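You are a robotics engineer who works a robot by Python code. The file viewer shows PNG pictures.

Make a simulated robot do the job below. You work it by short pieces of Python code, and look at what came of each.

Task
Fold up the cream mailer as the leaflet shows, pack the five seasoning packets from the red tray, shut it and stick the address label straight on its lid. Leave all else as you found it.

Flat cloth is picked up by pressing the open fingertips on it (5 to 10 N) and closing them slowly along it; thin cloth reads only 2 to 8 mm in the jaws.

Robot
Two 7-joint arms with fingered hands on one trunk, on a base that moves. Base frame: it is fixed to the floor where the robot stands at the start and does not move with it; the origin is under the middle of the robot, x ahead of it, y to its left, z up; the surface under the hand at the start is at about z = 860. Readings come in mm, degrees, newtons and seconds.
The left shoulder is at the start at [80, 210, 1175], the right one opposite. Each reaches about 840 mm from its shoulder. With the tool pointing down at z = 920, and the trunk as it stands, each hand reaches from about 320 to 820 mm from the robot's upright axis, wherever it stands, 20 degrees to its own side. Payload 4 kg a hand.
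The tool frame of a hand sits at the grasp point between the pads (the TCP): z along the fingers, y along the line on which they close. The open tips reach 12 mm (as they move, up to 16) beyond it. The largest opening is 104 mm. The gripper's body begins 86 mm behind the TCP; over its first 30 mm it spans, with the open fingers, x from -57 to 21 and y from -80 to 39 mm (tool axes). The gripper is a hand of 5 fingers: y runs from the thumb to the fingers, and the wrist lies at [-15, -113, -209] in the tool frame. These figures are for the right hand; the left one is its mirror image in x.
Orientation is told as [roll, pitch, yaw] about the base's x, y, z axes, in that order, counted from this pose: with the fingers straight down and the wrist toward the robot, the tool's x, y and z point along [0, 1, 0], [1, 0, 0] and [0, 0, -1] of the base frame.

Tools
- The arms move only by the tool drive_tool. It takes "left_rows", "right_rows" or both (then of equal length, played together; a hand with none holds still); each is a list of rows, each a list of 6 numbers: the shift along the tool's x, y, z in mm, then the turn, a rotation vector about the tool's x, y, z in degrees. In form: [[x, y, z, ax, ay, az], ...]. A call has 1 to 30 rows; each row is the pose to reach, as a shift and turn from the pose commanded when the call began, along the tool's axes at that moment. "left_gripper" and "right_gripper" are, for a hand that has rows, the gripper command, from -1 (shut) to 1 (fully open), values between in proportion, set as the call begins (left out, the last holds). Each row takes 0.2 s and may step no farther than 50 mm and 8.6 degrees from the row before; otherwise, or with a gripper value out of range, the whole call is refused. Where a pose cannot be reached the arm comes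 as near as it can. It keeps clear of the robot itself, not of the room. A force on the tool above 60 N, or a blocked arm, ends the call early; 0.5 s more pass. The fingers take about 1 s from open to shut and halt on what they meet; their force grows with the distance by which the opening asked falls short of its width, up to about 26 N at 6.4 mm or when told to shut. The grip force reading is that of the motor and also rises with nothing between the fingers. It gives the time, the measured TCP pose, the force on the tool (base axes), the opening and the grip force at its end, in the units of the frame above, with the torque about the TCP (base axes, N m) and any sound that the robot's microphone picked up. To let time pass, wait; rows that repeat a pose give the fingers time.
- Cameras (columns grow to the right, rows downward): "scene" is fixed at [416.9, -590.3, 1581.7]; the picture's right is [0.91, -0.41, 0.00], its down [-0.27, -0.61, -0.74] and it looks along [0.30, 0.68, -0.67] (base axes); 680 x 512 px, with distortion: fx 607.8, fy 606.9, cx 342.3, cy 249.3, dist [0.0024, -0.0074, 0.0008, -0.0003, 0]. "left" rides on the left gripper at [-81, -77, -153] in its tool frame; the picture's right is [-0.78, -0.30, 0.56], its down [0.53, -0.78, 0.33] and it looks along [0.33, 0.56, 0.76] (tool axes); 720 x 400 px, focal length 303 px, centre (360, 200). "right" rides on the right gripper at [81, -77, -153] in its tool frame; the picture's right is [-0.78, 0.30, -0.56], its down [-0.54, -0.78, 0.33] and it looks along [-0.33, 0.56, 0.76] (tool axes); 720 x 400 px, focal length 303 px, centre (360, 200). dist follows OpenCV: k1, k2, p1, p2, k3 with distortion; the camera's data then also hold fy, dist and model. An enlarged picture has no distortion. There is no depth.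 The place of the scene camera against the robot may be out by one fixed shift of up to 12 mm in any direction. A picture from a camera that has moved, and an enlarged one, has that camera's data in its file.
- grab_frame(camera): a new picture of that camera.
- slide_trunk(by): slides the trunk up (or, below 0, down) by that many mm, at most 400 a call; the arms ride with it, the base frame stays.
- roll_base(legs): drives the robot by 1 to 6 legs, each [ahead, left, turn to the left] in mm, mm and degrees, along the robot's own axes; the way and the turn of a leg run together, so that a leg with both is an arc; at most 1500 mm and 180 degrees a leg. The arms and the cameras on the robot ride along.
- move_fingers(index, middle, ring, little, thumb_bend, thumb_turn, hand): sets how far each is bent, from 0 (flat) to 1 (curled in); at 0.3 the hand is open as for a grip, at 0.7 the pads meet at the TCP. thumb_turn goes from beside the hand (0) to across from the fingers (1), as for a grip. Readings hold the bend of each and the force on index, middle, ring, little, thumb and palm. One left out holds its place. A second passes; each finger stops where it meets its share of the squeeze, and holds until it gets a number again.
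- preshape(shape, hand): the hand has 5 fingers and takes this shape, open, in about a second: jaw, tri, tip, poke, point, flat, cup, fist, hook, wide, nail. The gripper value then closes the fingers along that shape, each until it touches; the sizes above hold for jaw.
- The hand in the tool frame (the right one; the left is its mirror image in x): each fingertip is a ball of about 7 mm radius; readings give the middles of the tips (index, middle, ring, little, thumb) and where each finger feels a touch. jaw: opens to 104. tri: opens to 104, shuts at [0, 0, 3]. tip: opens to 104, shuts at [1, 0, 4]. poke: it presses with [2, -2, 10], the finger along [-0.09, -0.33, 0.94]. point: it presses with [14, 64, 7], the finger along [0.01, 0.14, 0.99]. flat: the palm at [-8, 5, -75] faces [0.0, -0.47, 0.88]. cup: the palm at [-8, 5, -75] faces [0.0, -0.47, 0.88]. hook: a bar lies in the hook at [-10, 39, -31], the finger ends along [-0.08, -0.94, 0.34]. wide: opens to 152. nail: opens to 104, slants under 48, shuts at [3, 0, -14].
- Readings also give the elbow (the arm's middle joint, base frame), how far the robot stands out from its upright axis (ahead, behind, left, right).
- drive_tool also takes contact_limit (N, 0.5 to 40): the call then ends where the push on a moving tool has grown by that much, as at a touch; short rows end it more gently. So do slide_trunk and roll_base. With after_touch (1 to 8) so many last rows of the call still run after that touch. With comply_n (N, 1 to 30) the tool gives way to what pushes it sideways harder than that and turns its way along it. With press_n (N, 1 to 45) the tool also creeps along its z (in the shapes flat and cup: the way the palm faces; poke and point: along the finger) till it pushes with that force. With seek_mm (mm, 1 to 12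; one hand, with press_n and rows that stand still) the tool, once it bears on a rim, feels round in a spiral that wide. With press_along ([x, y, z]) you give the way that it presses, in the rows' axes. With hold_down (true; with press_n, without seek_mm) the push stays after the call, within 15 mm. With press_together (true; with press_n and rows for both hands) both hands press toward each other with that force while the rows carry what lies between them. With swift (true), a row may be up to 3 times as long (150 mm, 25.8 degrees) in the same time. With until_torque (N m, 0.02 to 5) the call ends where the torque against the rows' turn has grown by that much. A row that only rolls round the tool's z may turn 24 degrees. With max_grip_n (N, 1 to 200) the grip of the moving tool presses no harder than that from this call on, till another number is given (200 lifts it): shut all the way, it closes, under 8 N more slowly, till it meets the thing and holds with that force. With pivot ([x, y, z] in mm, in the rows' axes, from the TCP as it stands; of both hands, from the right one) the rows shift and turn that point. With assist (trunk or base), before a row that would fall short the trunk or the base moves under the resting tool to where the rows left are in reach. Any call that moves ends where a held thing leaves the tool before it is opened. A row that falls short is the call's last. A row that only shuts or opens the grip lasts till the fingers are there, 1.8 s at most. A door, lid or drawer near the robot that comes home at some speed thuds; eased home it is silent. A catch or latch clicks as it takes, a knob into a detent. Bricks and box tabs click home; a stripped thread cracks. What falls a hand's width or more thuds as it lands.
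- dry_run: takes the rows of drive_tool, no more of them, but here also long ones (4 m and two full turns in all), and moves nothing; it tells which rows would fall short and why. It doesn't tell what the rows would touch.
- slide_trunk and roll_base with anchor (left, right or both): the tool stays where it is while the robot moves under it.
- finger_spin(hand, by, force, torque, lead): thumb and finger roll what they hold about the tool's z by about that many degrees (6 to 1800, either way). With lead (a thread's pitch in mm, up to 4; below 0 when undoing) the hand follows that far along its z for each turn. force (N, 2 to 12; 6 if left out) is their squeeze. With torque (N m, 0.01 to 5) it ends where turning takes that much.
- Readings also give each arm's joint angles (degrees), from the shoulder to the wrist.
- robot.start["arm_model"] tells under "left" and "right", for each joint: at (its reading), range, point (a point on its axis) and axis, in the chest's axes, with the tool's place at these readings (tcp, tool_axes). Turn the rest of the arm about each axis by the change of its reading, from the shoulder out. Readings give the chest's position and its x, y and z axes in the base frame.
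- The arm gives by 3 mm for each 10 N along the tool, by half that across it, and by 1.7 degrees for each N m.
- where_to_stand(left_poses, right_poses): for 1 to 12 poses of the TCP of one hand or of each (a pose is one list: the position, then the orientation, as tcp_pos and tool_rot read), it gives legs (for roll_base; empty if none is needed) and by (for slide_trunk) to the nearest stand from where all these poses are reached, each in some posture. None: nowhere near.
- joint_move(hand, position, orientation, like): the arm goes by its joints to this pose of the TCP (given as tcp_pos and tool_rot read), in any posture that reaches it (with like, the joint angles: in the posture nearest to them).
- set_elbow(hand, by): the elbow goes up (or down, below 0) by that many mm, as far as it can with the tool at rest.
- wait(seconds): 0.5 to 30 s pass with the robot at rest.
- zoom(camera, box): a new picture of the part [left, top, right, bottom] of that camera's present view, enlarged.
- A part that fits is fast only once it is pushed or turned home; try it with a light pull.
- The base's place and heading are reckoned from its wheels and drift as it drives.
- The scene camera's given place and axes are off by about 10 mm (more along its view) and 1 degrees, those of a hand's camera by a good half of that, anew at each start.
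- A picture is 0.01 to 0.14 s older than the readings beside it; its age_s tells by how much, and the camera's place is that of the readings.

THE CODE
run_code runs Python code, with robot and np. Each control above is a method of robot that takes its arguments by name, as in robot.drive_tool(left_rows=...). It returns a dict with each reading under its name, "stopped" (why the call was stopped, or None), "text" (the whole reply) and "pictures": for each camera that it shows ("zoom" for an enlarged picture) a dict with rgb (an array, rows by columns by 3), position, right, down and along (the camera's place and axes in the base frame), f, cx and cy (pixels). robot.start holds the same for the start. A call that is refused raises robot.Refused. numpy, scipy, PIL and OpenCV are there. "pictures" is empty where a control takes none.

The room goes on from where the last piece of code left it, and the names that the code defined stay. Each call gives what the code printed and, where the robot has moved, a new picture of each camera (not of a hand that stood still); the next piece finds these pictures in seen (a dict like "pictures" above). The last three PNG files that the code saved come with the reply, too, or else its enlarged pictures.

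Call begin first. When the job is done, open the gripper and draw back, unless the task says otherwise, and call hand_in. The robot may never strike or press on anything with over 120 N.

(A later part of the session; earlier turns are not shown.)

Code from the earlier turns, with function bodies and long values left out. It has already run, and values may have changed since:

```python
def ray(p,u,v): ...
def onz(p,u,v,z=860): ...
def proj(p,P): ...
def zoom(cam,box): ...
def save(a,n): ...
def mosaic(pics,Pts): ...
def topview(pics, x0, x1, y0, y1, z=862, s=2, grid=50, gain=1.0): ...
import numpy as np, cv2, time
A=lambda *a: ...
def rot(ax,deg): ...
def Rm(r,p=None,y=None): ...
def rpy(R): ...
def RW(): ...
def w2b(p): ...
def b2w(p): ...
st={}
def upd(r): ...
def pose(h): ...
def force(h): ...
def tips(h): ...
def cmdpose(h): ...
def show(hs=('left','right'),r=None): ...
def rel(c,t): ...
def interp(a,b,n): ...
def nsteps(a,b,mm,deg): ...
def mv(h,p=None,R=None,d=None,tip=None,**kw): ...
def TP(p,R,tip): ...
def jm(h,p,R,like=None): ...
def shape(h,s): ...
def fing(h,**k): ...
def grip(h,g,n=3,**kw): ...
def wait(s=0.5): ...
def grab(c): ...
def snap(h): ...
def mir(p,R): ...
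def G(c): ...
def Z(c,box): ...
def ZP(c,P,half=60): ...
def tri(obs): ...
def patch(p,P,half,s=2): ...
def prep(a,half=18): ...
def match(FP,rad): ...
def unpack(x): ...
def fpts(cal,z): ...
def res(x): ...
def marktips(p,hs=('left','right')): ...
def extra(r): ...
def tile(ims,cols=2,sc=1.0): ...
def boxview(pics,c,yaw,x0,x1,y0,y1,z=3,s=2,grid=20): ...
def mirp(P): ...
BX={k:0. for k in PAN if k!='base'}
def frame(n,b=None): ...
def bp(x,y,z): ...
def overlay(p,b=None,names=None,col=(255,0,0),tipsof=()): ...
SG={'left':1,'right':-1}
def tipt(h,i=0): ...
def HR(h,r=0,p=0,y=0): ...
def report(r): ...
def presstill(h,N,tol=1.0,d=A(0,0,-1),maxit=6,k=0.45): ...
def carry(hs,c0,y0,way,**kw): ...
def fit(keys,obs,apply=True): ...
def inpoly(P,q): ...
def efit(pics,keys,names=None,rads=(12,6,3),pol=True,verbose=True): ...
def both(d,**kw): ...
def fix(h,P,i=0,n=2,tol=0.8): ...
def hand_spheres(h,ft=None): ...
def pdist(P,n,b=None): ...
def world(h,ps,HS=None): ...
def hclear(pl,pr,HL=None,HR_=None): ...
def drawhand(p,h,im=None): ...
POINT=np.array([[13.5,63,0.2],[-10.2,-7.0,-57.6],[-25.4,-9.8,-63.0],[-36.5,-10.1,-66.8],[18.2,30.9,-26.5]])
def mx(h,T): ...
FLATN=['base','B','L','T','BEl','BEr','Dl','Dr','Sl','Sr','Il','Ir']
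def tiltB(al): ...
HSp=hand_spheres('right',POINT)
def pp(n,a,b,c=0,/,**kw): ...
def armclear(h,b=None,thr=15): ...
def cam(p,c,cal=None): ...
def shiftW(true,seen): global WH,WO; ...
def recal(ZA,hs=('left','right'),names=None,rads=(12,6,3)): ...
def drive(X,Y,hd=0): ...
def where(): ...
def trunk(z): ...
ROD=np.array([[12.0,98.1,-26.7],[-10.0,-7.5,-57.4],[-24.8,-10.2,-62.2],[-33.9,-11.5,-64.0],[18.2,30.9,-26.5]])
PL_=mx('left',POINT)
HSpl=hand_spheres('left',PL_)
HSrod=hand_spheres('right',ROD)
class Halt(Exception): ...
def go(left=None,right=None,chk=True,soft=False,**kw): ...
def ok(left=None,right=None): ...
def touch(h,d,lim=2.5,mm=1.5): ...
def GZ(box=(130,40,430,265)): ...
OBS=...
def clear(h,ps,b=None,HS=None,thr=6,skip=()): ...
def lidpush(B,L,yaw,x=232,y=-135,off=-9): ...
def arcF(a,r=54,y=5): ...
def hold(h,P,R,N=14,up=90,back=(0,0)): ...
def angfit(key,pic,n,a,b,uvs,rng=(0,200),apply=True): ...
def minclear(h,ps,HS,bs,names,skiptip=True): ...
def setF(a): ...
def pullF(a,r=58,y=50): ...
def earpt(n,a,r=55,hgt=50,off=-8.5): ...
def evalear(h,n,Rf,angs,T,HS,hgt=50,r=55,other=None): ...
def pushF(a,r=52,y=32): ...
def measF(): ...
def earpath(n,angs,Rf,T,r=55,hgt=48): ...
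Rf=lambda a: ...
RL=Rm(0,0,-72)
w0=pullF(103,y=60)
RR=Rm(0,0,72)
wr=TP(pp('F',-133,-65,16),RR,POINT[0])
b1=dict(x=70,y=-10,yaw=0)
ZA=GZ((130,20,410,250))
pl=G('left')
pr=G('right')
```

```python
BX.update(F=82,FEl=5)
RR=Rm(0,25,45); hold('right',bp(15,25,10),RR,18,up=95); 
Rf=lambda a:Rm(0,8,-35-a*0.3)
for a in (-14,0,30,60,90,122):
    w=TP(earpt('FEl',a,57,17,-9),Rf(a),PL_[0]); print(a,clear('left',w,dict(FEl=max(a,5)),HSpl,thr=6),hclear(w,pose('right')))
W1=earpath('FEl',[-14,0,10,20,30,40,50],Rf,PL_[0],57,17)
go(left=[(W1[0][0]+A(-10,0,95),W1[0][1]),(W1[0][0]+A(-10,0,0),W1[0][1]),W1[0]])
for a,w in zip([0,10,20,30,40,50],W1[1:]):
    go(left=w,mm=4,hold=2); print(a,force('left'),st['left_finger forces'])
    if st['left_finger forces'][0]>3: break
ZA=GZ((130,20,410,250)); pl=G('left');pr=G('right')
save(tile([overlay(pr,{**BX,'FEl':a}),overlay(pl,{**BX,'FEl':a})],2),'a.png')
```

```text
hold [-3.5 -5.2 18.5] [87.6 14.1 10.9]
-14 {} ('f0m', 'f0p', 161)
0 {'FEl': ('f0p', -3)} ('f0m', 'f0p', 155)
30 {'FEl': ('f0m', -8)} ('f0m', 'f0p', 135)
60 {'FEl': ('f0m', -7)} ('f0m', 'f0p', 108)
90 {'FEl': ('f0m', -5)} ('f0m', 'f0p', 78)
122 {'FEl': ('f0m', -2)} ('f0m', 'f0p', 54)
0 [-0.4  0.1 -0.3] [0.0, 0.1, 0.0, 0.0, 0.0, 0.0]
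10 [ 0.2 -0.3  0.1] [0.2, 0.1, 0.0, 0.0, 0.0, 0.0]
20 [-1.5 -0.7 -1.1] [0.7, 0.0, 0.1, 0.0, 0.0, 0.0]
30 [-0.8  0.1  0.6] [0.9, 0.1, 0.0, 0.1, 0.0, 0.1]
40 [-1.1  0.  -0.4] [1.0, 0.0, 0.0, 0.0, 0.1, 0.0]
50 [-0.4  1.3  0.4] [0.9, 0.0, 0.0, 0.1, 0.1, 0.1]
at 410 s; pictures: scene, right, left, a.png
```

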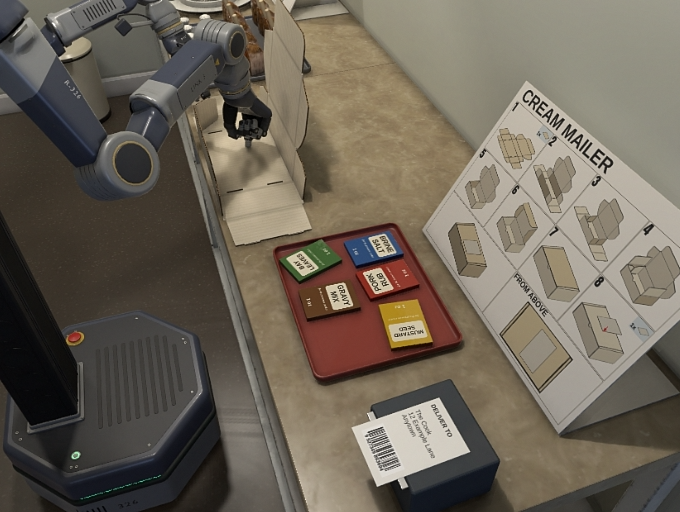

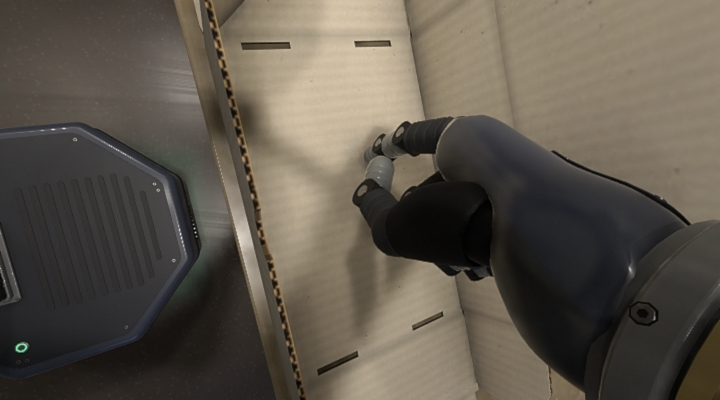

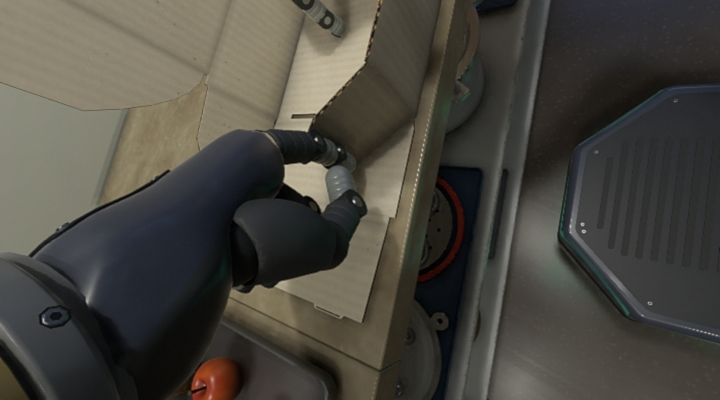

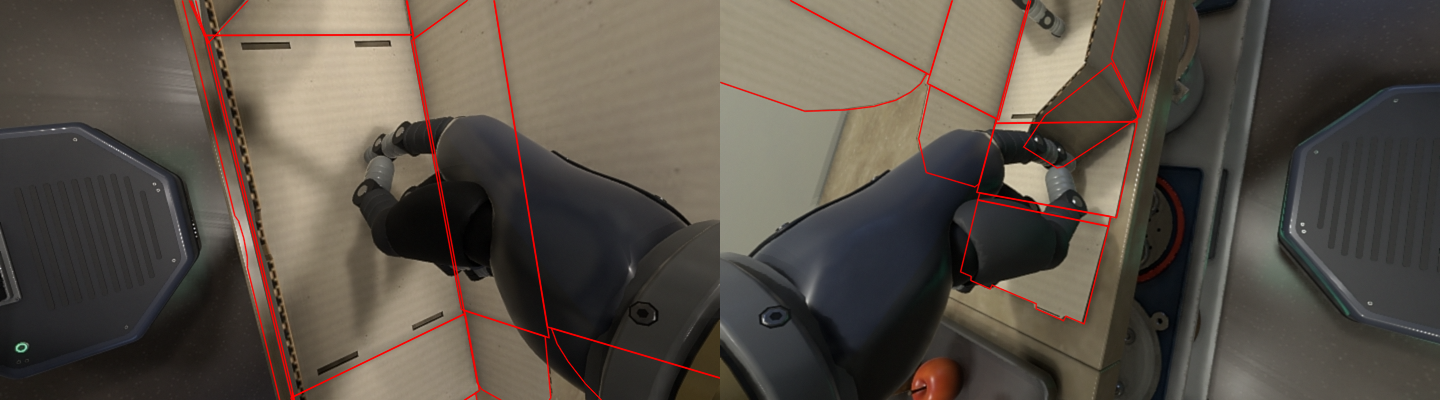

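```python
def sweep(h,ws,lim=3.0,mm=5):
    fs=[]
    for w in ws:
        go(**{h:w},mm=mm,deg=4,chk=False); f=sum(st[h+'_finger forces']); fs.append(round(f,1))
        if f>lim: print('forces',fs); raise Halt('too much force')
    print('forces',fs)
BX['F']=88
Rf=lambda a:Rm(0,3,-35-a*0.4)
sweep('left',earpath('FEl',[62,75,88,100,110,119],Rf,PL_[0],57,17)); wait(.5)
pa=G('left');pb=G('right')
go(left=earpath('FEl',[100,80,62],Rf,PL_[0],57,17),mm=10); mv('left',d=[0,15,90])
BX['FEl']=88; ZA,pl,pr=measF()
save(tile([overlay(pa,{**BX,'FEl':119}),overlay(pb,{**BX,'FEl':119}),overlay(pl),overlay(pr)],2),'a.png')
```

```text
forces [0.9, 1.1, 1.0, 1.0, 0.9, 1.0]
efit {'x': 73.5, 'y': -8.8, 'yaw': -0.1} n 114 med 0.36
at 421 s; pictures: scene, right, left, a.png
```

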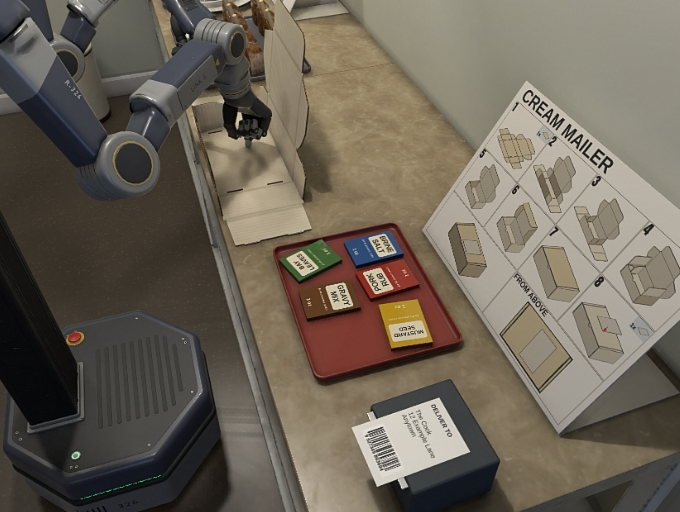

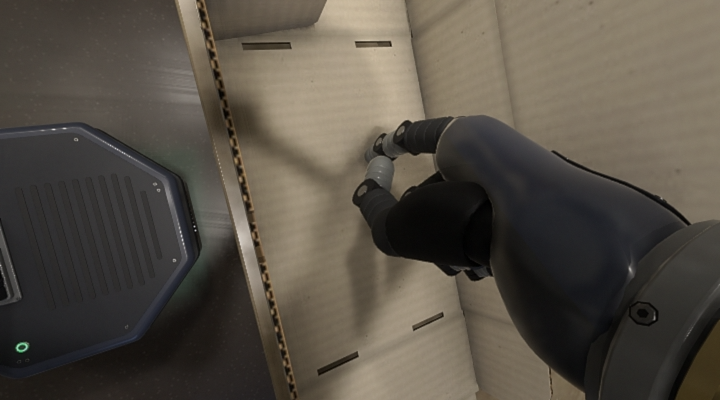

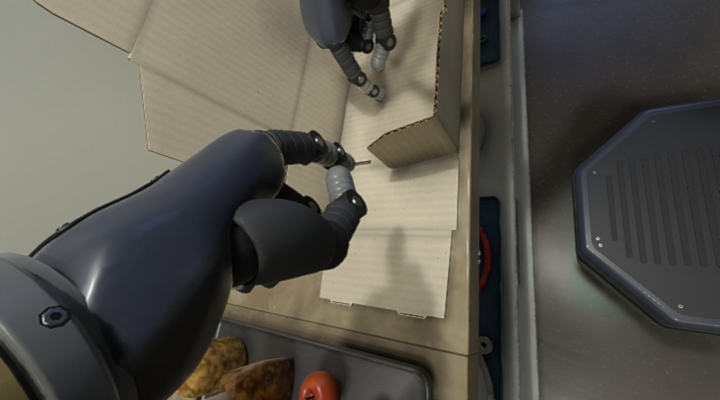

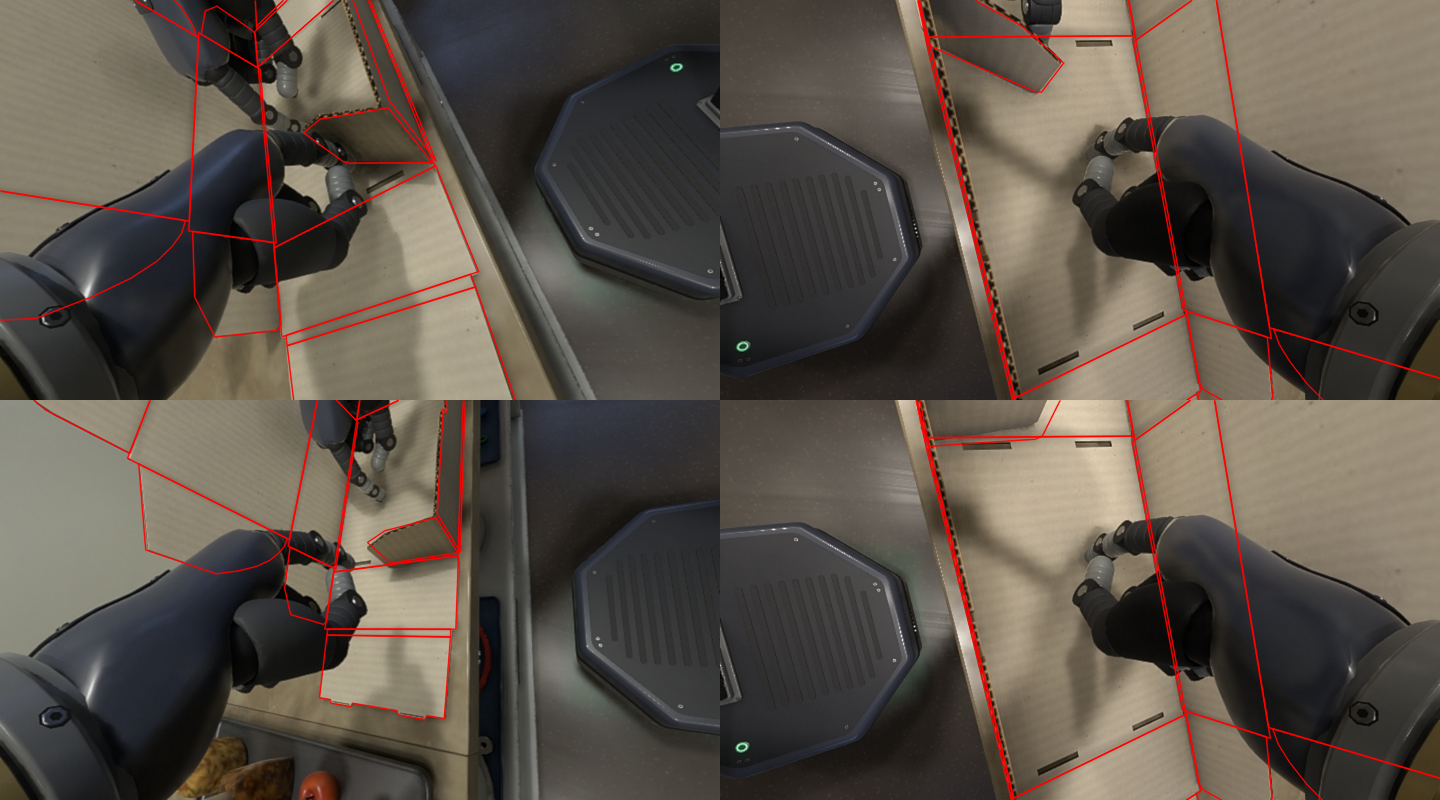

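```python
BX.update(F=89,FEl=80)
W1=earpath('FEl',[62,85,105,118,127],Rf,PL_[0],57,17); go(left=[(W1[0][0]+A(0,10,70),W1[0][1]),W1[0]]); sweep('left',W1[1:]); wait(.5)
go(left=earpath('FEl',[100,80,66],Rf,PL_[0],57,17),mm=10); mv('left',d=[0,15,90]); BX['FEl']=88
RODl=mx('left',ROD); HSrodl=hand_spheres('left',RODl)
def score(h,w,HS,b,n):
    P,r,N=world(h,w,HS); b={**BX,**b}; k=[i for i,m in enumerate(N) if m not in('tip0',)]; k2=[i for i,m in enumerate(N) if m not in('tip0','f0d')]
    s=h[0]; names=['B','L','T','D'+s,'F','FE'+s,'BE'+s,'S'+s,'I'+s,'base']
    c=min((pdist(P[k2],m,b)-r[k2]).min()+(4 if m==n else 0) for m in names)
    for o,(lo,hi) in OBS.items(): c=min(c,(np.linalg.norm(np.maximum(np.maximum(lo-P,P-hi),0),axis=1)-r).min()-5)
    return min(c,(P[k2,2]-r[k2]).min())
for nm,T,HS,pts in (('point',PL_[0],HSpl,(-10,0,10)),('rod',RODl[0],HSrodl,(0,10,20))):
    for pt in pts:
        print(nm,pt)
        for a in (-14,20,50,80,105,127):
            print('  ',a,[int(score('left',TP(earpt('BEl',a,57,22,-9),Rm(0,pt,yw),T),HS,{'BEl':max(a,0)},'BEl')) for yw in (-135,-120,-105,-90,-75,-60,-45)])
```

```text
forces [0.0, 0.6, 0.9, 0.9]
point -10
   -14 [15, 6, 0, 0, 0, 0, 1]
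   20 [1, 1, 1, 1, 0, -1, -3]
   50 [2, 2, 2, 2, 2, 2, 1]
   80 [-4, 2, 4, 4, 4, 4, 3]
   105 [-14, -12, -2, 5, 5, 5, 4]
   127 [-15, -13, -15, -4, 6, 1, -8]
point 0
   -14 [12, 13, 13, 11, 9, 4, 2]
   20 [-1, 0, 0, 0, 0, 0, -1]
   50 [0, 0, 0, 0, 0, 1, 1]
   80 [-13, -12, 0, 0, 1, 1, 1]
   105 [-15, -15, -6, -4, 1, 2, 2]
   127 [-15, -25, -14, -15, 0, 2, -2]
point 10
   -14 [9, 9, 10, 10, 5, 0, 0]
   20 [-4, -3, -2, -1, 0, 0, 0]
   50 [-7, -3, -3, -2, -1, 0, 0]
   80 [-25, -13, -8, -2, -2, -1, 0]
   105 [-34, -28, -14, -12, -1, -1, 0]
   127 [-28, -39, -18, -15, -5, 0, 0]
rod 0
   -14 [8, -2, -13, -17, -13, -14, -12]
   20 [13, -4, -16, -17, -15, -15, -11]
   50 [17, 9, -3, -7, -2, -3, 0]
   80 [15, 17, 12, 8, 8, 10, 12]
   105 [4, 12, 17, 17, 15, 10, 3]
   127 [0, 1, 8, 16, 14, 5, -4]
rod 10
   -14 [23, 13, 2, 0, -4, -4, -3]
   20 [13, 10, 0, -3, -7, -8, -4]
   50 [15, 15, 13, 10, 5, 4, 3]
   80 [7, 15, 16, 16, 15, 13, 10]
   105 [-10, -3, 8, 17, 15, 10, 4]
   127 [-14, -13, -7, 5, 16, 8, 2]
rod 20
   -14 [22, 19, 16, 13, 4, 1, -2]
   20 [10, 9, 7, 4, 1, -1, -3]
   50 [12, 12, 11, 10, 8, 5, 2]
   80 [-10, -1, 12, 13, 12, 11, 9]
   105 [-25, -17, -5, 5, 15, 10, 6]
   127 [-19, -37, -14, -12, 8, 13, 2]
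at 431 s; pictures: scene, left
```

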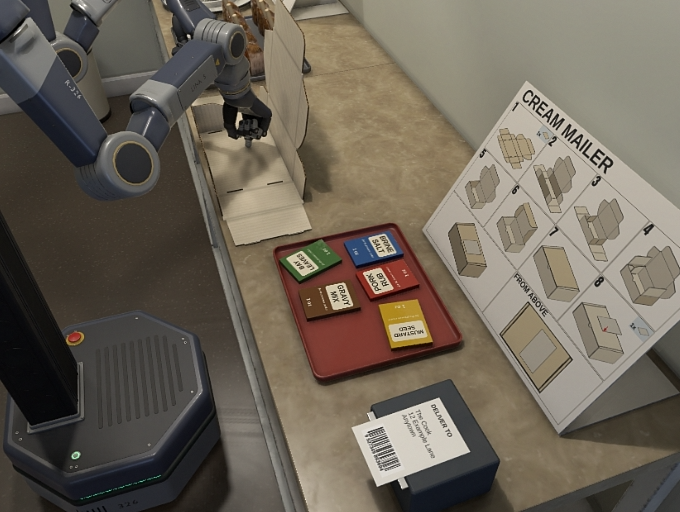

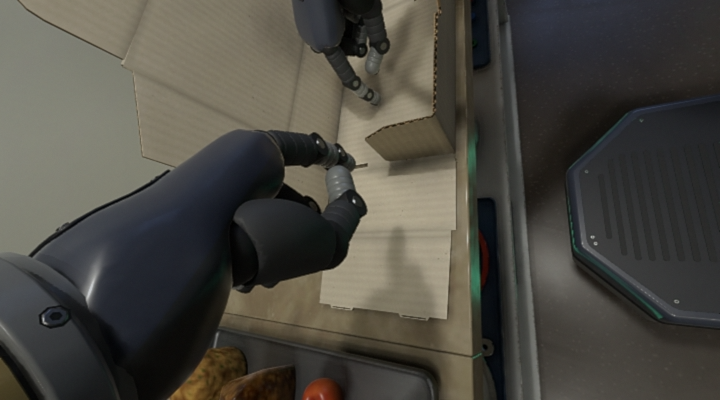

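```python
fing('left',index=0.0); wait(2)
def rearpath(h):
    T=mx(h,ROD)[0]; n='BE'+h[0]
    sch=[(-16,20,105),(0,20,108),(20,20,110),(35,18,108),(50,15,103),(65,13,96),(80,12,90),(93,11,84),(105,10,80),(117,9,76),(127,8,74)]
    W=[TP(earpt(n,a,57,22,-9),HR(h,0,p,y+(BX['yaw'] if h=='right' else -BX['yaw'])),T) for a,p,y in sch]
    s=SG[h]; R=W[0][1]
    pre=[TP(bp(20,205*s,110),HR(h,0,15,80),T),TP(bp(105,205*s,100),R,T),(W[0][0]+A(0,10*s,30),R),W[0]]
    return pre,W
def pathclear(h,ws,HS,b=None,thr=8,n=4):
    c=cmdpose(h); out={}
    for w in ws:
        for q in interp(c,w,n):
            for k,v in clear(h,q,b,HS,thr).items():
                if k not in out or v[1]<out[k][1]: out[k]=v
        c=w
    return out
pre,W2=rearpath('left'); print(pathclear('left',pre,HSrodl),[hclear(w,pose('right'),HSrodl) for w in W2[-3:]],ok(left=pre+W2))
go(left=pre); sweep('left',W2[1:]); wait(.5); pa=G('left');pb=G('right')
go(left=[W2[8],W2[6],W2[5]],mm=10); mv('left',d=[-30,25,70]); BX['BEl']=88
ZA,pl,pr=measF()
save(tile([overlay(pa,{**BX,'BEl':127}),overlay(pb,{**BX,'BEl':127}),overlay(pl),overlay(pr)],2),'a.png')
```

```text
{} [('tip0', 'f0m', 57), ('tip0', 'f0m', 45), ('tip0', 'f0m', 36)] ok
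forces [0.2, 0.8, 1.2, 1.0, 1.2, 1.2, 0.7, 0.8, 0.9, 1.1]
efit {'x': 74.0, 'y': -10.5, 'yaw': -0.2} n 87 med 0.39
at 457 s; pictures: scene, left, a.png
```

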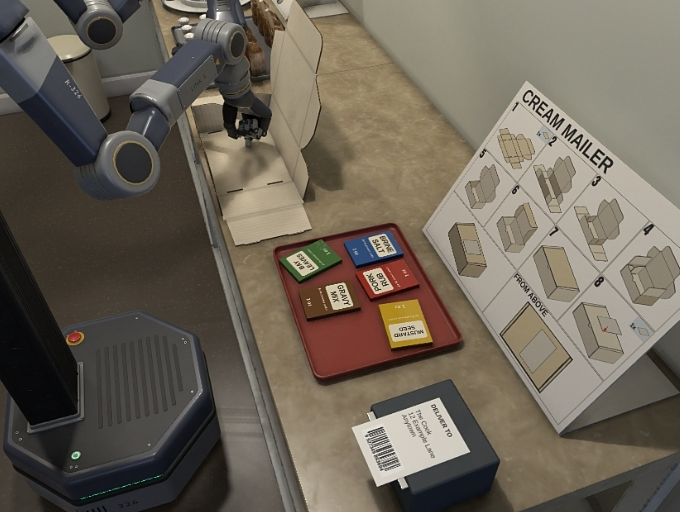

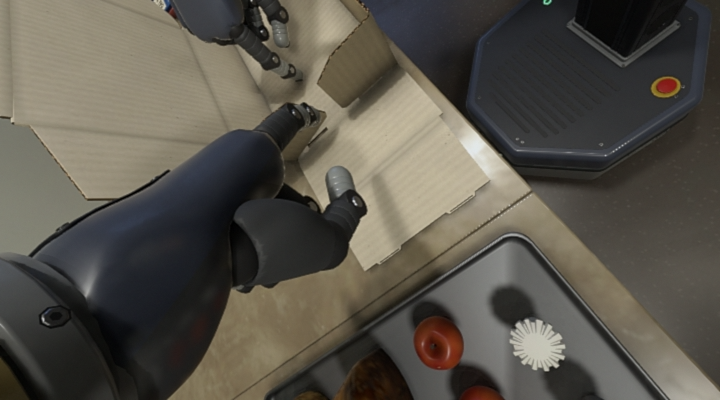

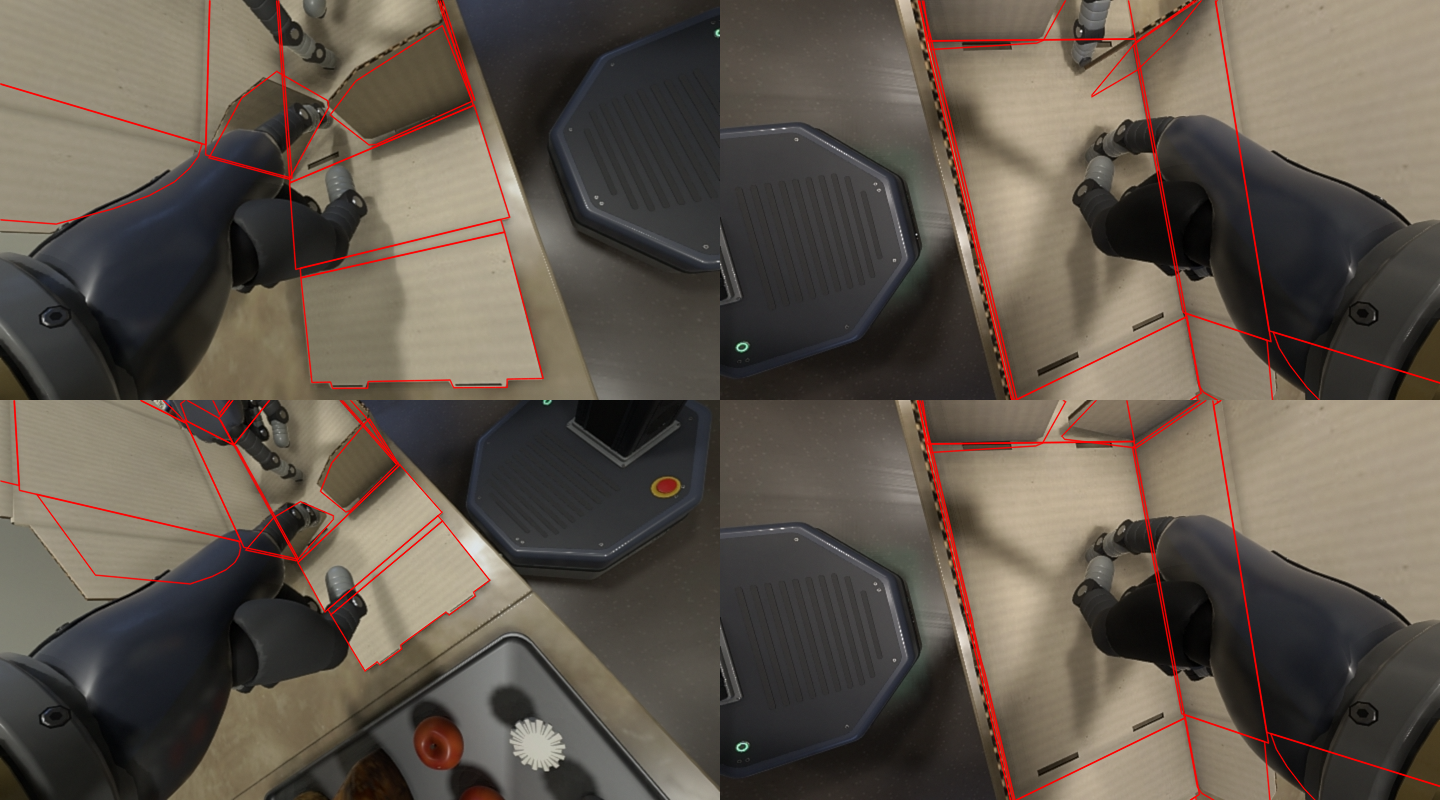

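```python
ZA=GZ((130,0,410,230)); efit([ZA,pl],['B'],names=['L','T','Dl','Dr','BEr'],rads=(20,8,3)); BX.update(FEl=85,BEl=85)
shape('left','point')
mv('right',d=[0,0,20]); w=[TP(bp(0,-30,105),Rm(0,18,50),POINT[0]),TP(bp(-40,-190,105),Rm(0,10,55),POINT[0])]; print(pathclear('right',w,HSp)); go(right=w)
fing('right',index=0.0)
RL=Rm(0,25,-45); H=TP(bp(15,-20,10),RL,PL_[0]); print(pathclear('left',[(H[0]+A(0,0,95),RL),H],HSpl))
hold('left',bp(15,-20,10),RL,18,up=95); show()
Rf=lambda a:Rm(0,14,35+a*0.4)
W1=earpath('FEr',[-16,0,15,30,45,60,75,90,103,116,127],Rf,ROD[0],57,17)
for a,w in zip([-16,0,15,30,45,60,75,90,103,116,127],W1): print(a,clear('right',w,dict(FEr=max(a,0)),HSrod,thr=5),hclear(pose('left'),w,None,HSrod))
preR=[(W1[0][0]+A(-10,0,95),W1[0][1]),(W1[0][0]+A(-10,0,0),W1[0][1]),W1[0]]; print(pathclear('right',preR,HSrod),ok(right=preR+W1))
```

```text
efit {'B': 74.8} n 134 med 0.63
{}
{'base': ('tip0', 0), 'table': ('tip0', 3)}
hold [-4.   3.3 17.4] [ 87.8 -30.6   9.5]
left p [57.7 18.7 33.3] rpy [ -0.   22.7 -45.2] F [-4.   3.3 17.4] w 96.2 ff [18.4, 0.0, 0.0, 0.1, 0.1, 0.1] q [-6, 20, -26, 86, 12, -90, -12]
right p [   4.  -258.6  114.4] rpy [-0.3  9.8 54.7] F [ 0.7  0.1 -0.3] w 50.4 ff [0.1, 0.1, 0.0, 0.0, 0.0, 0.1] q [75, 17, -60, 112, 42, -105, -55]
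-16 {} ('f0m', 'tip0', 168)
0 {'FEr': ('tip0', 1)} ('f0m', 'tip0', 162)
15 {'FEr': ('tip0', 1)} ('f0m', 'tip0', 154)
30 {'FEr': ('tip0', 0)} ('f0m', 'tip0', 144)
45 {'FEr': ('tip0', 1)} ('f0m', 'tip0', 131)
60 {'FEr': ('tip0', 0)} ('f0m', 'tip0', 117)
75 {'FEr': ('tip0', 0)} ('f0m', 'tip0', 102)
90 {'FEr': ('tip0', 1)} ('f0m', 'tip0', 87)
103 {'FEr': ('tip0', 1)} ('f0m', 'tip0', 75)
116 {'FEr': ('tip0', 1)} ('f0m', 'tip0', 65)
127 {'FEr': ('tip0', 1)} ('f0m', 'tip0', 59)
{} ok
at 473 s; pictures: scene, right, left, 596_zoom.png
```

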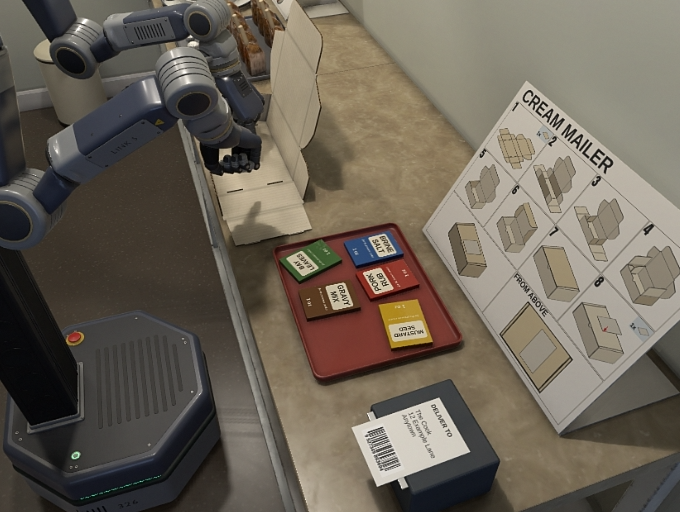

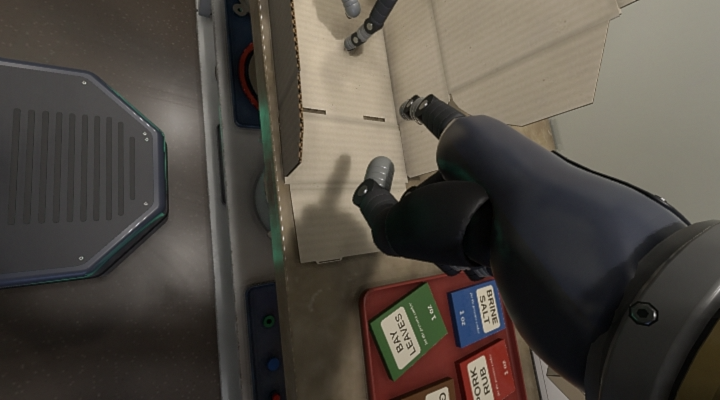

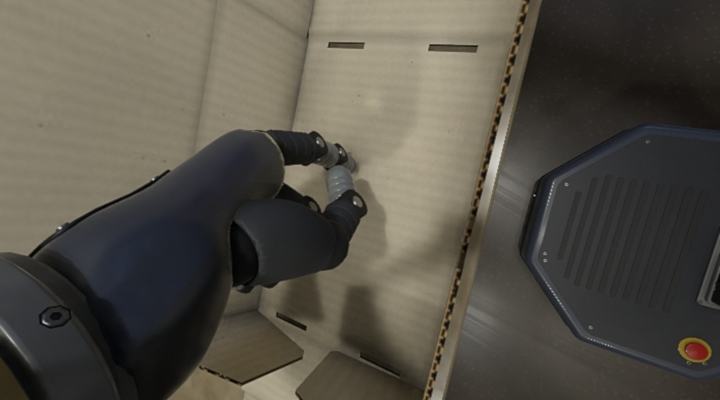

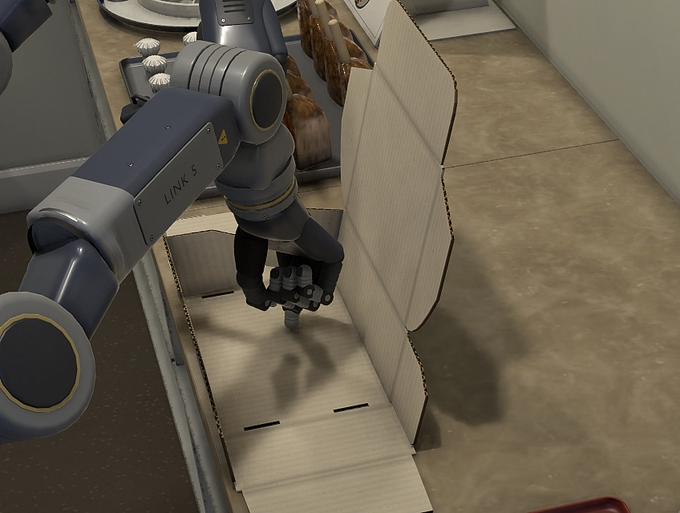

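```python
wait(1); go(right=preR); sweep('right',W1[1:]); wait(.5); pa=G('left')
go(right=[W1[8],W1[6],W1[5]],mm=10); mv('right',d=[0,-25,85]); BX['FEr']=87
pre,W2=rearpath('right'); print(pathclear('right',pre,HSrod),ok(right=pre+W2))
go(right=pre); sweep('right',W2[1:]); wait(.5); pb=G('left')
go(right=[W2[8],W2[6],W2[5]],mm=10); mv('right',d=[-30,-35,80]); BX['BEr']=87
ZA=GZ((130,20,410,250)); pl=G('left'); pr=G('right'); efit([ZA,pl,pr],['x','y','yaw','B'],names=['base','Sl','Sr','Il','Ir','L','T','Dl','Dr'],rads=(8,4,3))
save(tile([overlay(pa,{**BX,'FEr':127}),overlay(pb,{**BX,'BEr':127}),overlay(pl),overlay(pr)],2),'a.png')
```

```text
forces [0.2, 1.2, 0.6, 0.8, 0.8, 0.8, 1.1, 0.8, 0.9, 0.6]
{'BEr': ('f0d', 8)} ok
forces [0.2, 0.9, 1.0, 0.9, 1.2, 0.7, 0.8, 0.8, 1.0, 0.9]
efit {'x': 74.1, 'y': -8.6, 'yaw': -0.2, 'B': 74.6} n 146 med 0.53
at 519 s; pictures: scene, right, left, a.png
```

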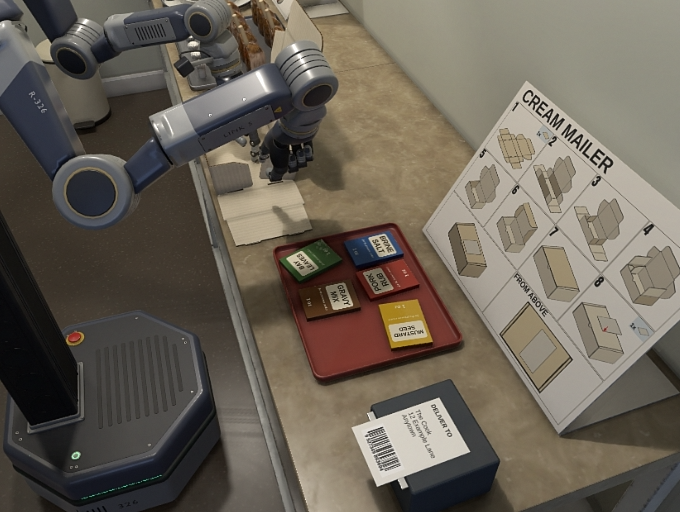

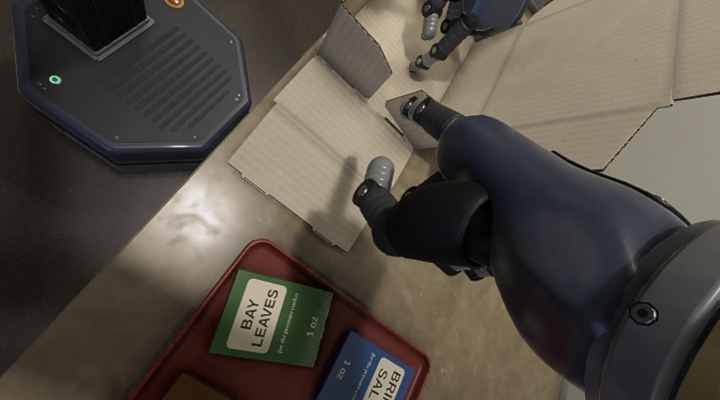

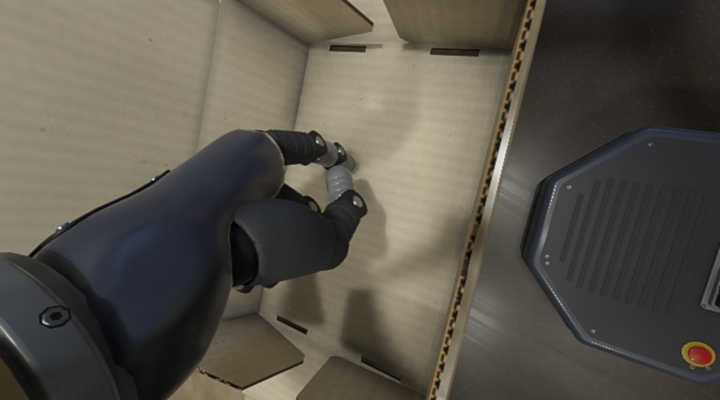

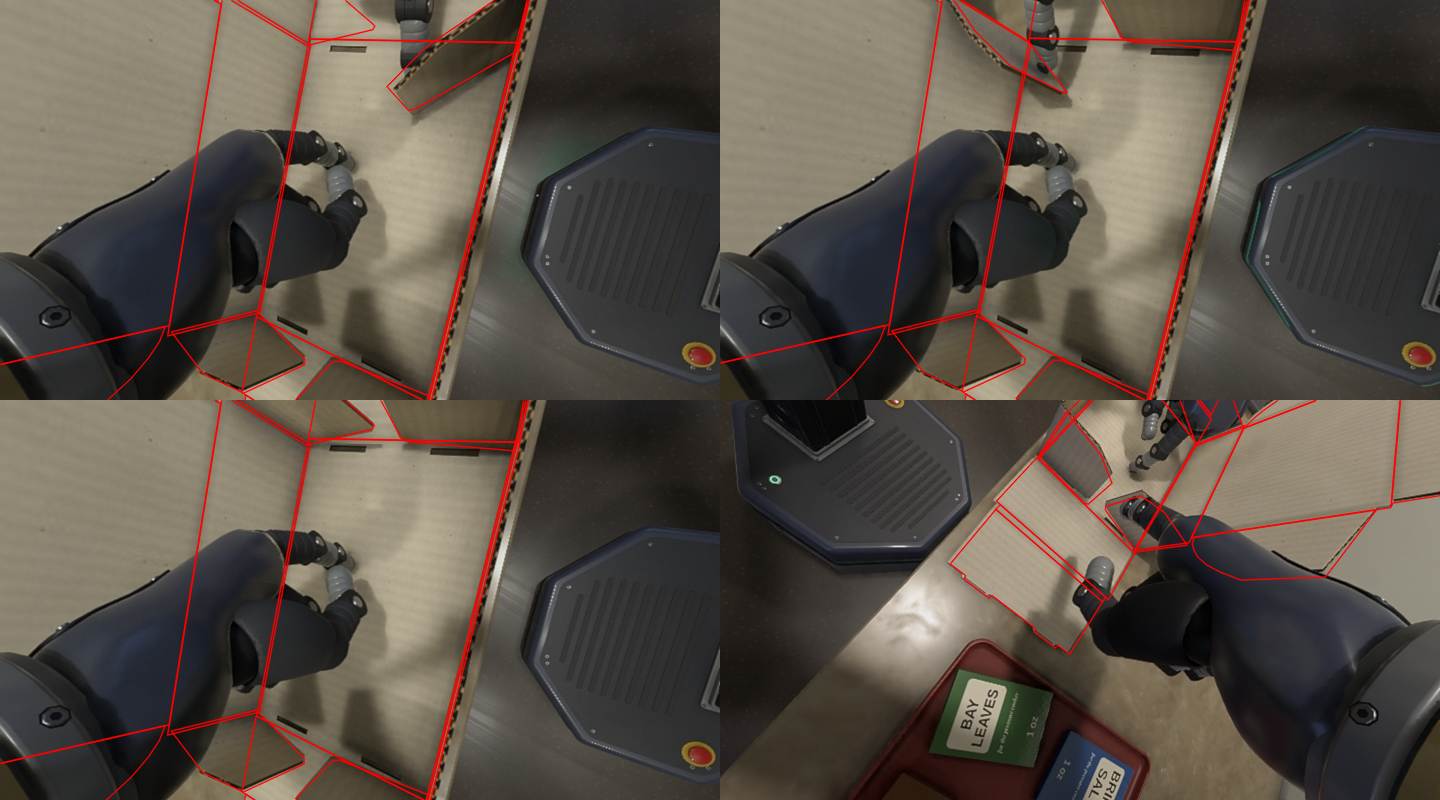

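```python
BX.update(FEr=86,BEr=86)
w=[TP(bp(-10,-215,130),Rm(0,5,65),ROD[0])]; go(right=w)
mv('left',d=[0,0,20]); RL=Rm(0,22,-78)
w=[TP(bp(-30,0,60),RL,PL_[0]),TP(pp('F',-122,0,12),RL,PL_[0])]; print(pathclear('left',w,HSpl)); go(left=w)
mv('left',d=[-3.5-60,0,0],mm=5); mv('left',d=[15,0,0]); mv('left',d=[0,20,60])
BX['x']-=60; ZA=GZ((110,20,390,250)); pl=G('left'); pr=G('right'); efit([ZA,pl,pr],['x','y','yaw','B'],names=['base','Sl','Sr','Il','Ir','L','T','Dl','Dr'],rads=(12,6,3))
show(); save(tile([overlay(ZA),overlay(pl)],2),'a.png')
```

```text
{'F': ('tip0', 4)}
efit {'x': 19.4, 'y': -6.3, 'yaw': 0.1, 'B': 75.7} n 259 med 0.61
left p [-36.2  68.4 134.1] rpy [ -0.3  21.9 -78. ] F [-0.9  0.4 -0.5] w 96.2 ff [0.0, 0.0, 0.1, 0.0, 0.1, 0.1] q [18, 16, -47, 116, 26, -115, -36]
right p [  32.2 -318.6  109.1] rpy [ 0.   5.1 65.3] F [ 0.4 -0.8  1. ] w 51.5 ff [0.0, 0.0, 0.1, 0.0, 0.0, 0.0] q [71, 27, -49, 96, 54, -106, -72]
at 528 s; pictures: scene, right, left, a.png
```

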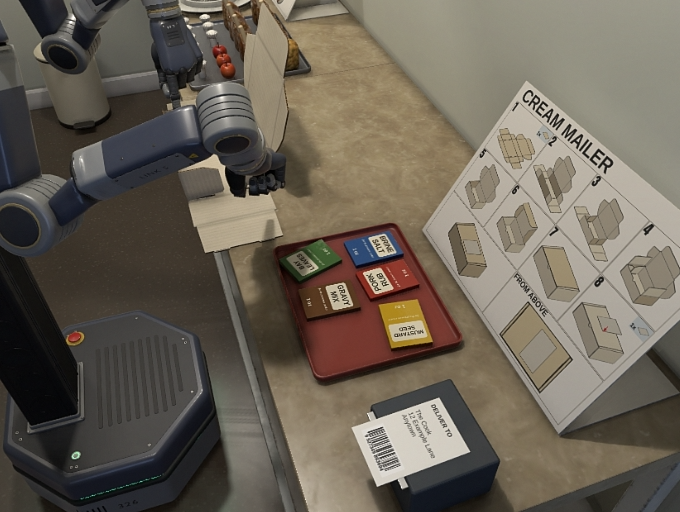

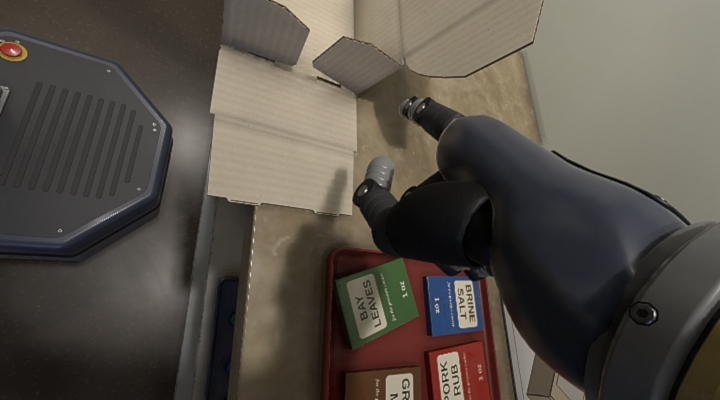

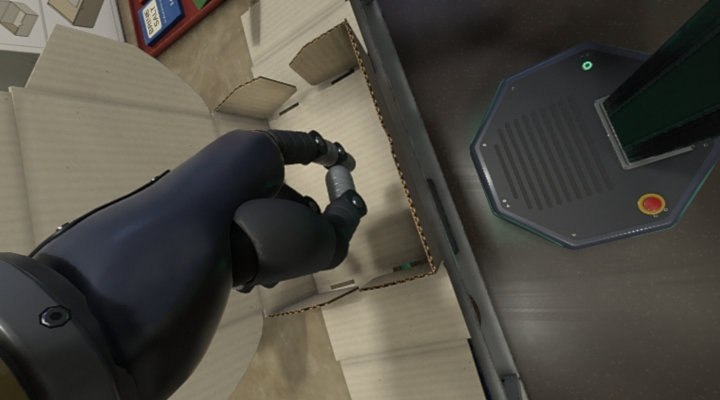

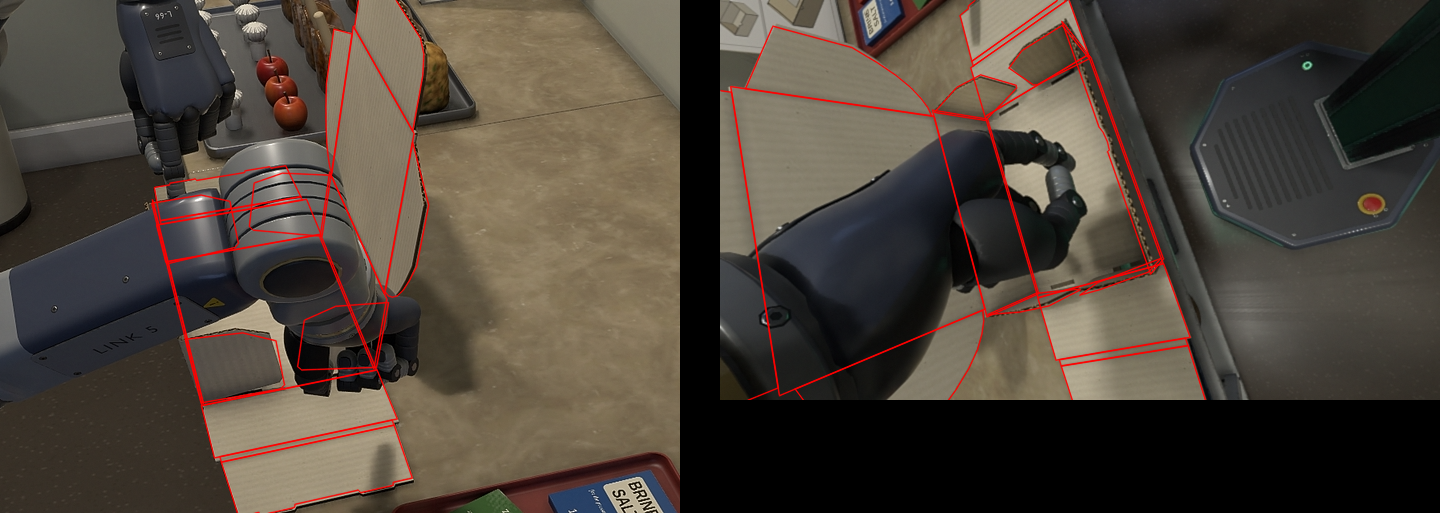

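```python
print(onz(pr,253,240,0),onz(pr,243,350,0)); BX['F']=85
drive(-420,0); ZA=GZ((110,20,390,250)); recal(ZA,names=['base','Sl','Sr','Il','Ir','L','T','Dl','Dr'],rads=(8,4,3))
def sidepath(h,sch):
    s=SG[h]; k=h[0]; W=[];Bs=[]
    for S,Rr,x,rr,pt,yw in sch:
        b={'S'+k:S,'R'+k:Rr,'I'+k:Rr}; Bs.append(b)
        W.append(TP(pp('I'+k,x,s*rr,-9,**b),HR(h,0,pt,yw-s*BX['yaw']),mx(h,ROD)[0]))
    return W,Bs
sch=[(0,0,-53,243,-27,38),(6,8,-53,243,-27,40),(18,12,-52,243,-25,45),(32,12,-48,243,-22,52),(46,12,-42,243,-18,60),(60,12,-35,243,-14,68),(75,12,-28,243,-10,74),(88,13,-22,243,-5,78),(90,24,-20,243,0,80),(90,36,-20,243,8,80),(90,48,-20,243,18,80),(89,58,-20,243,28,80),(87,66,-20,243,36,80)]
W,Bs=sidepath('right',sch)
RL=Rm(0,25,-55); H=TP(bp(20,45,10),RL,PL_[0]); print(clear('left',H,None,HSpl,thr=12))
for w,b in zip(W,Bs): print(b,clear('right',w,b,HSrod,thr=6),hclear(H,w,HSpl,HSrod))
pre=[(W[0][0]+A(-55,-30,110),W[0][1]),(W[0][0]+A(-50,-30,-10),W[0][1]),(W[0][0]+A(0,0,-10),W[0][1])]
print(pathclear('right',pre,HSrod),ok(right=pre+W),ok(left=[(H[0]+A(0,0,80),RL),H]))
```

```text
[ -10.8 -303.1    0. ] [ -10.5 -388.7    0. ]
robot W [-418.8   -2.4] -1.0 chest z 469
efit {'x': 19.3, 'y': -8.1, 'yaw': 0.2} n 151 med 0.47
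efit {'x': 19.6, 'y': -6.0, 'yaw': -0.0} n 133 med 0.46
W [577.5 471.8 860. ] -5.22
{'base': ('tip0', 0), 'BEl': ('f3p', -8), 'table': ('tip0', 3)}
{'Sr': 0, 'Rr': 0, 'Ir': 0} {'Ir': ('f0m', -4)} ('f0m', 'tip0', 278)
{'Sr': 6, 'Rr': 8, 'Ir': 8} {'Ir': ('tip0', 1)} ('f0p', 'tip0', 275)
{'Sr': 18, 'Rr': 12, 'Ir': 12} {'Ir': ('tip0', 1)} ('f0p', 'tip0', 263)
{'Sr': 32, 'Rr': 12, 'Ir': 12} {'Ir': ('tip0', 0)} ('f0p', 'tip0', 248)
{'Sr': 46, 'Rr': 12, 'Ir': 12} {'Ir': ('tip0', 1)} ('f0p', 'tip0', 229)
{'Sr': 60, 'Rr': 12, 'Ir': 12} {'Ir': ('tip0', 1)} ('f0p', 'tip0', 206)
{'Sr': 75, 'Rr': 12, 'Ir': 12} {'Ir': ('tip0', 1)} ('f0p', 'tip0', 179)
{'Sr': 88, 'Rr': 13, 'Ir': 13} {'Ir': ('tip0', 0)} ('palm', 'tip0', 150)
{'Sr': 90, 'Rr': 24, 'Ir': 24} {'Ir': ('tip0', 1)} ('palm', 'tip0', 126)
{'Sr': 90, 'Rr': 36, 'Ir': 36} {'Ir': ('tip0', 0)} ('f0p', 'tip0', 108)
{'Sr': 90, 'Rr': 48, 'Ir': 48} {'Ir': ('tip0', 0)} ('f0p', 'tip0', 96)
{'Sr': 89, 'Rr': 58, 'Ir': 58} {'Ir': ('tip0', 0)} ('f0p', 'tip0', 95)
{'Sr': 87, 'Rr': 66, 'Ir': 66} {'Ir': ('tip0', 0)} ('f0p', 'tip0', 100)
{'Ir': ('f0m', 6)} ok ok
at 529 s; pictures: scene, right, left, 678_zoom.png
```

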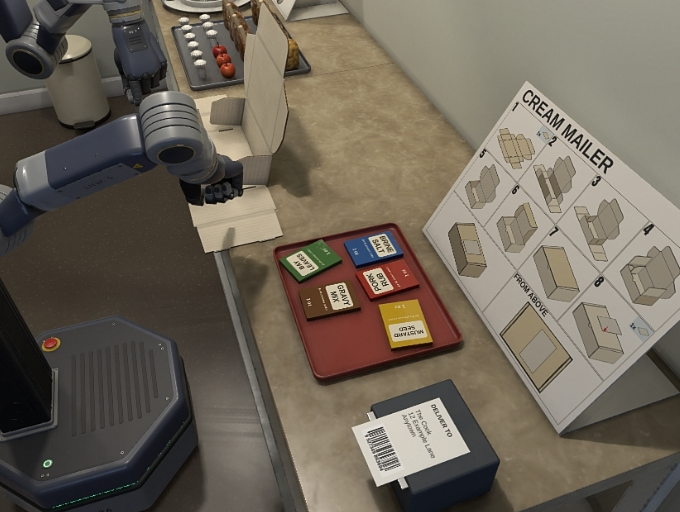

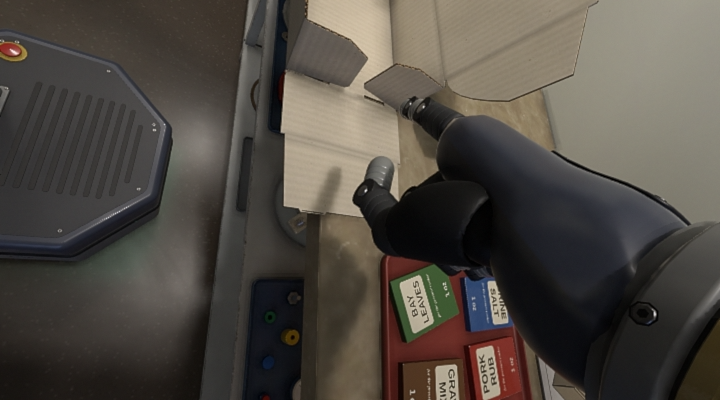

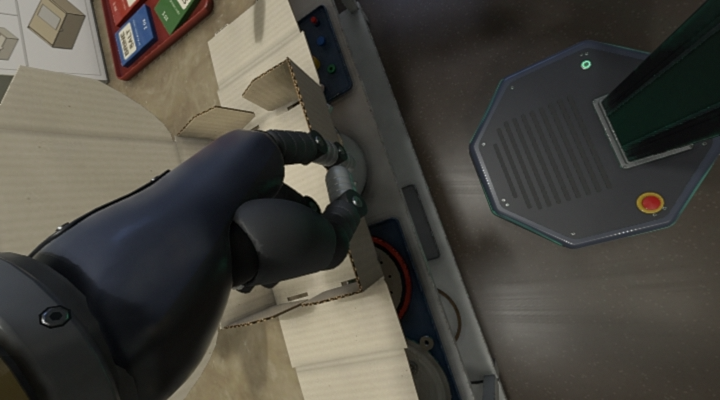

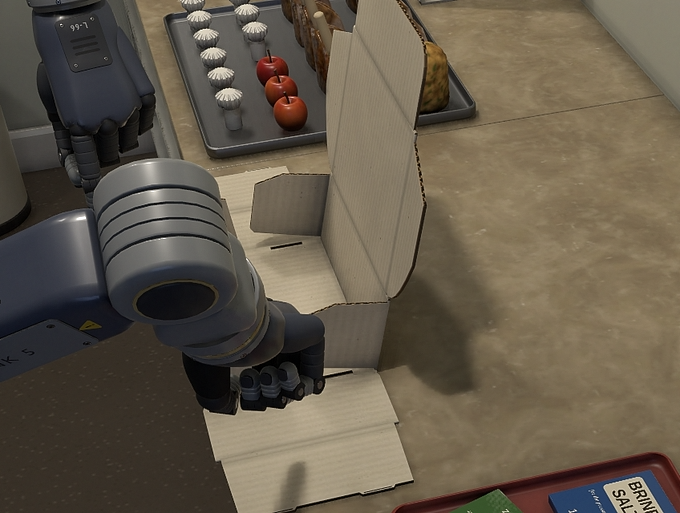

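```python
RL=Rm(0,27,-55); H=TP(bp(18,10,10),RL,PL_[0]); print(pathclear('left',[(H[0]+A(-15,0,100),RL),H],HSpl,thr=10))
hold('left',bp(18,10,10),RL,16,up=100,back=(-15,0))
go(right=pre); sweep('right',W[:8],mm=7); wait(.5)
BX.update(Bs[7]); ZA=GZ((130,60,350,260)); pl=G('left'); pr=G('right')
save(tile([overlay(ZA),overlay(pl)],2),'a.png')
```

```text
{'base': ('tip0', 0), 'table': ('tip0', 3)}
hold [-2.2  3.4 16.8] [37.3 -0.9 10.8]
forces [0.5, 0.9, 1.1, 1.1, 1.3, 0.9, 1.0, 1.5]
at 554 s; pictures: scene, right, left, a.png
```

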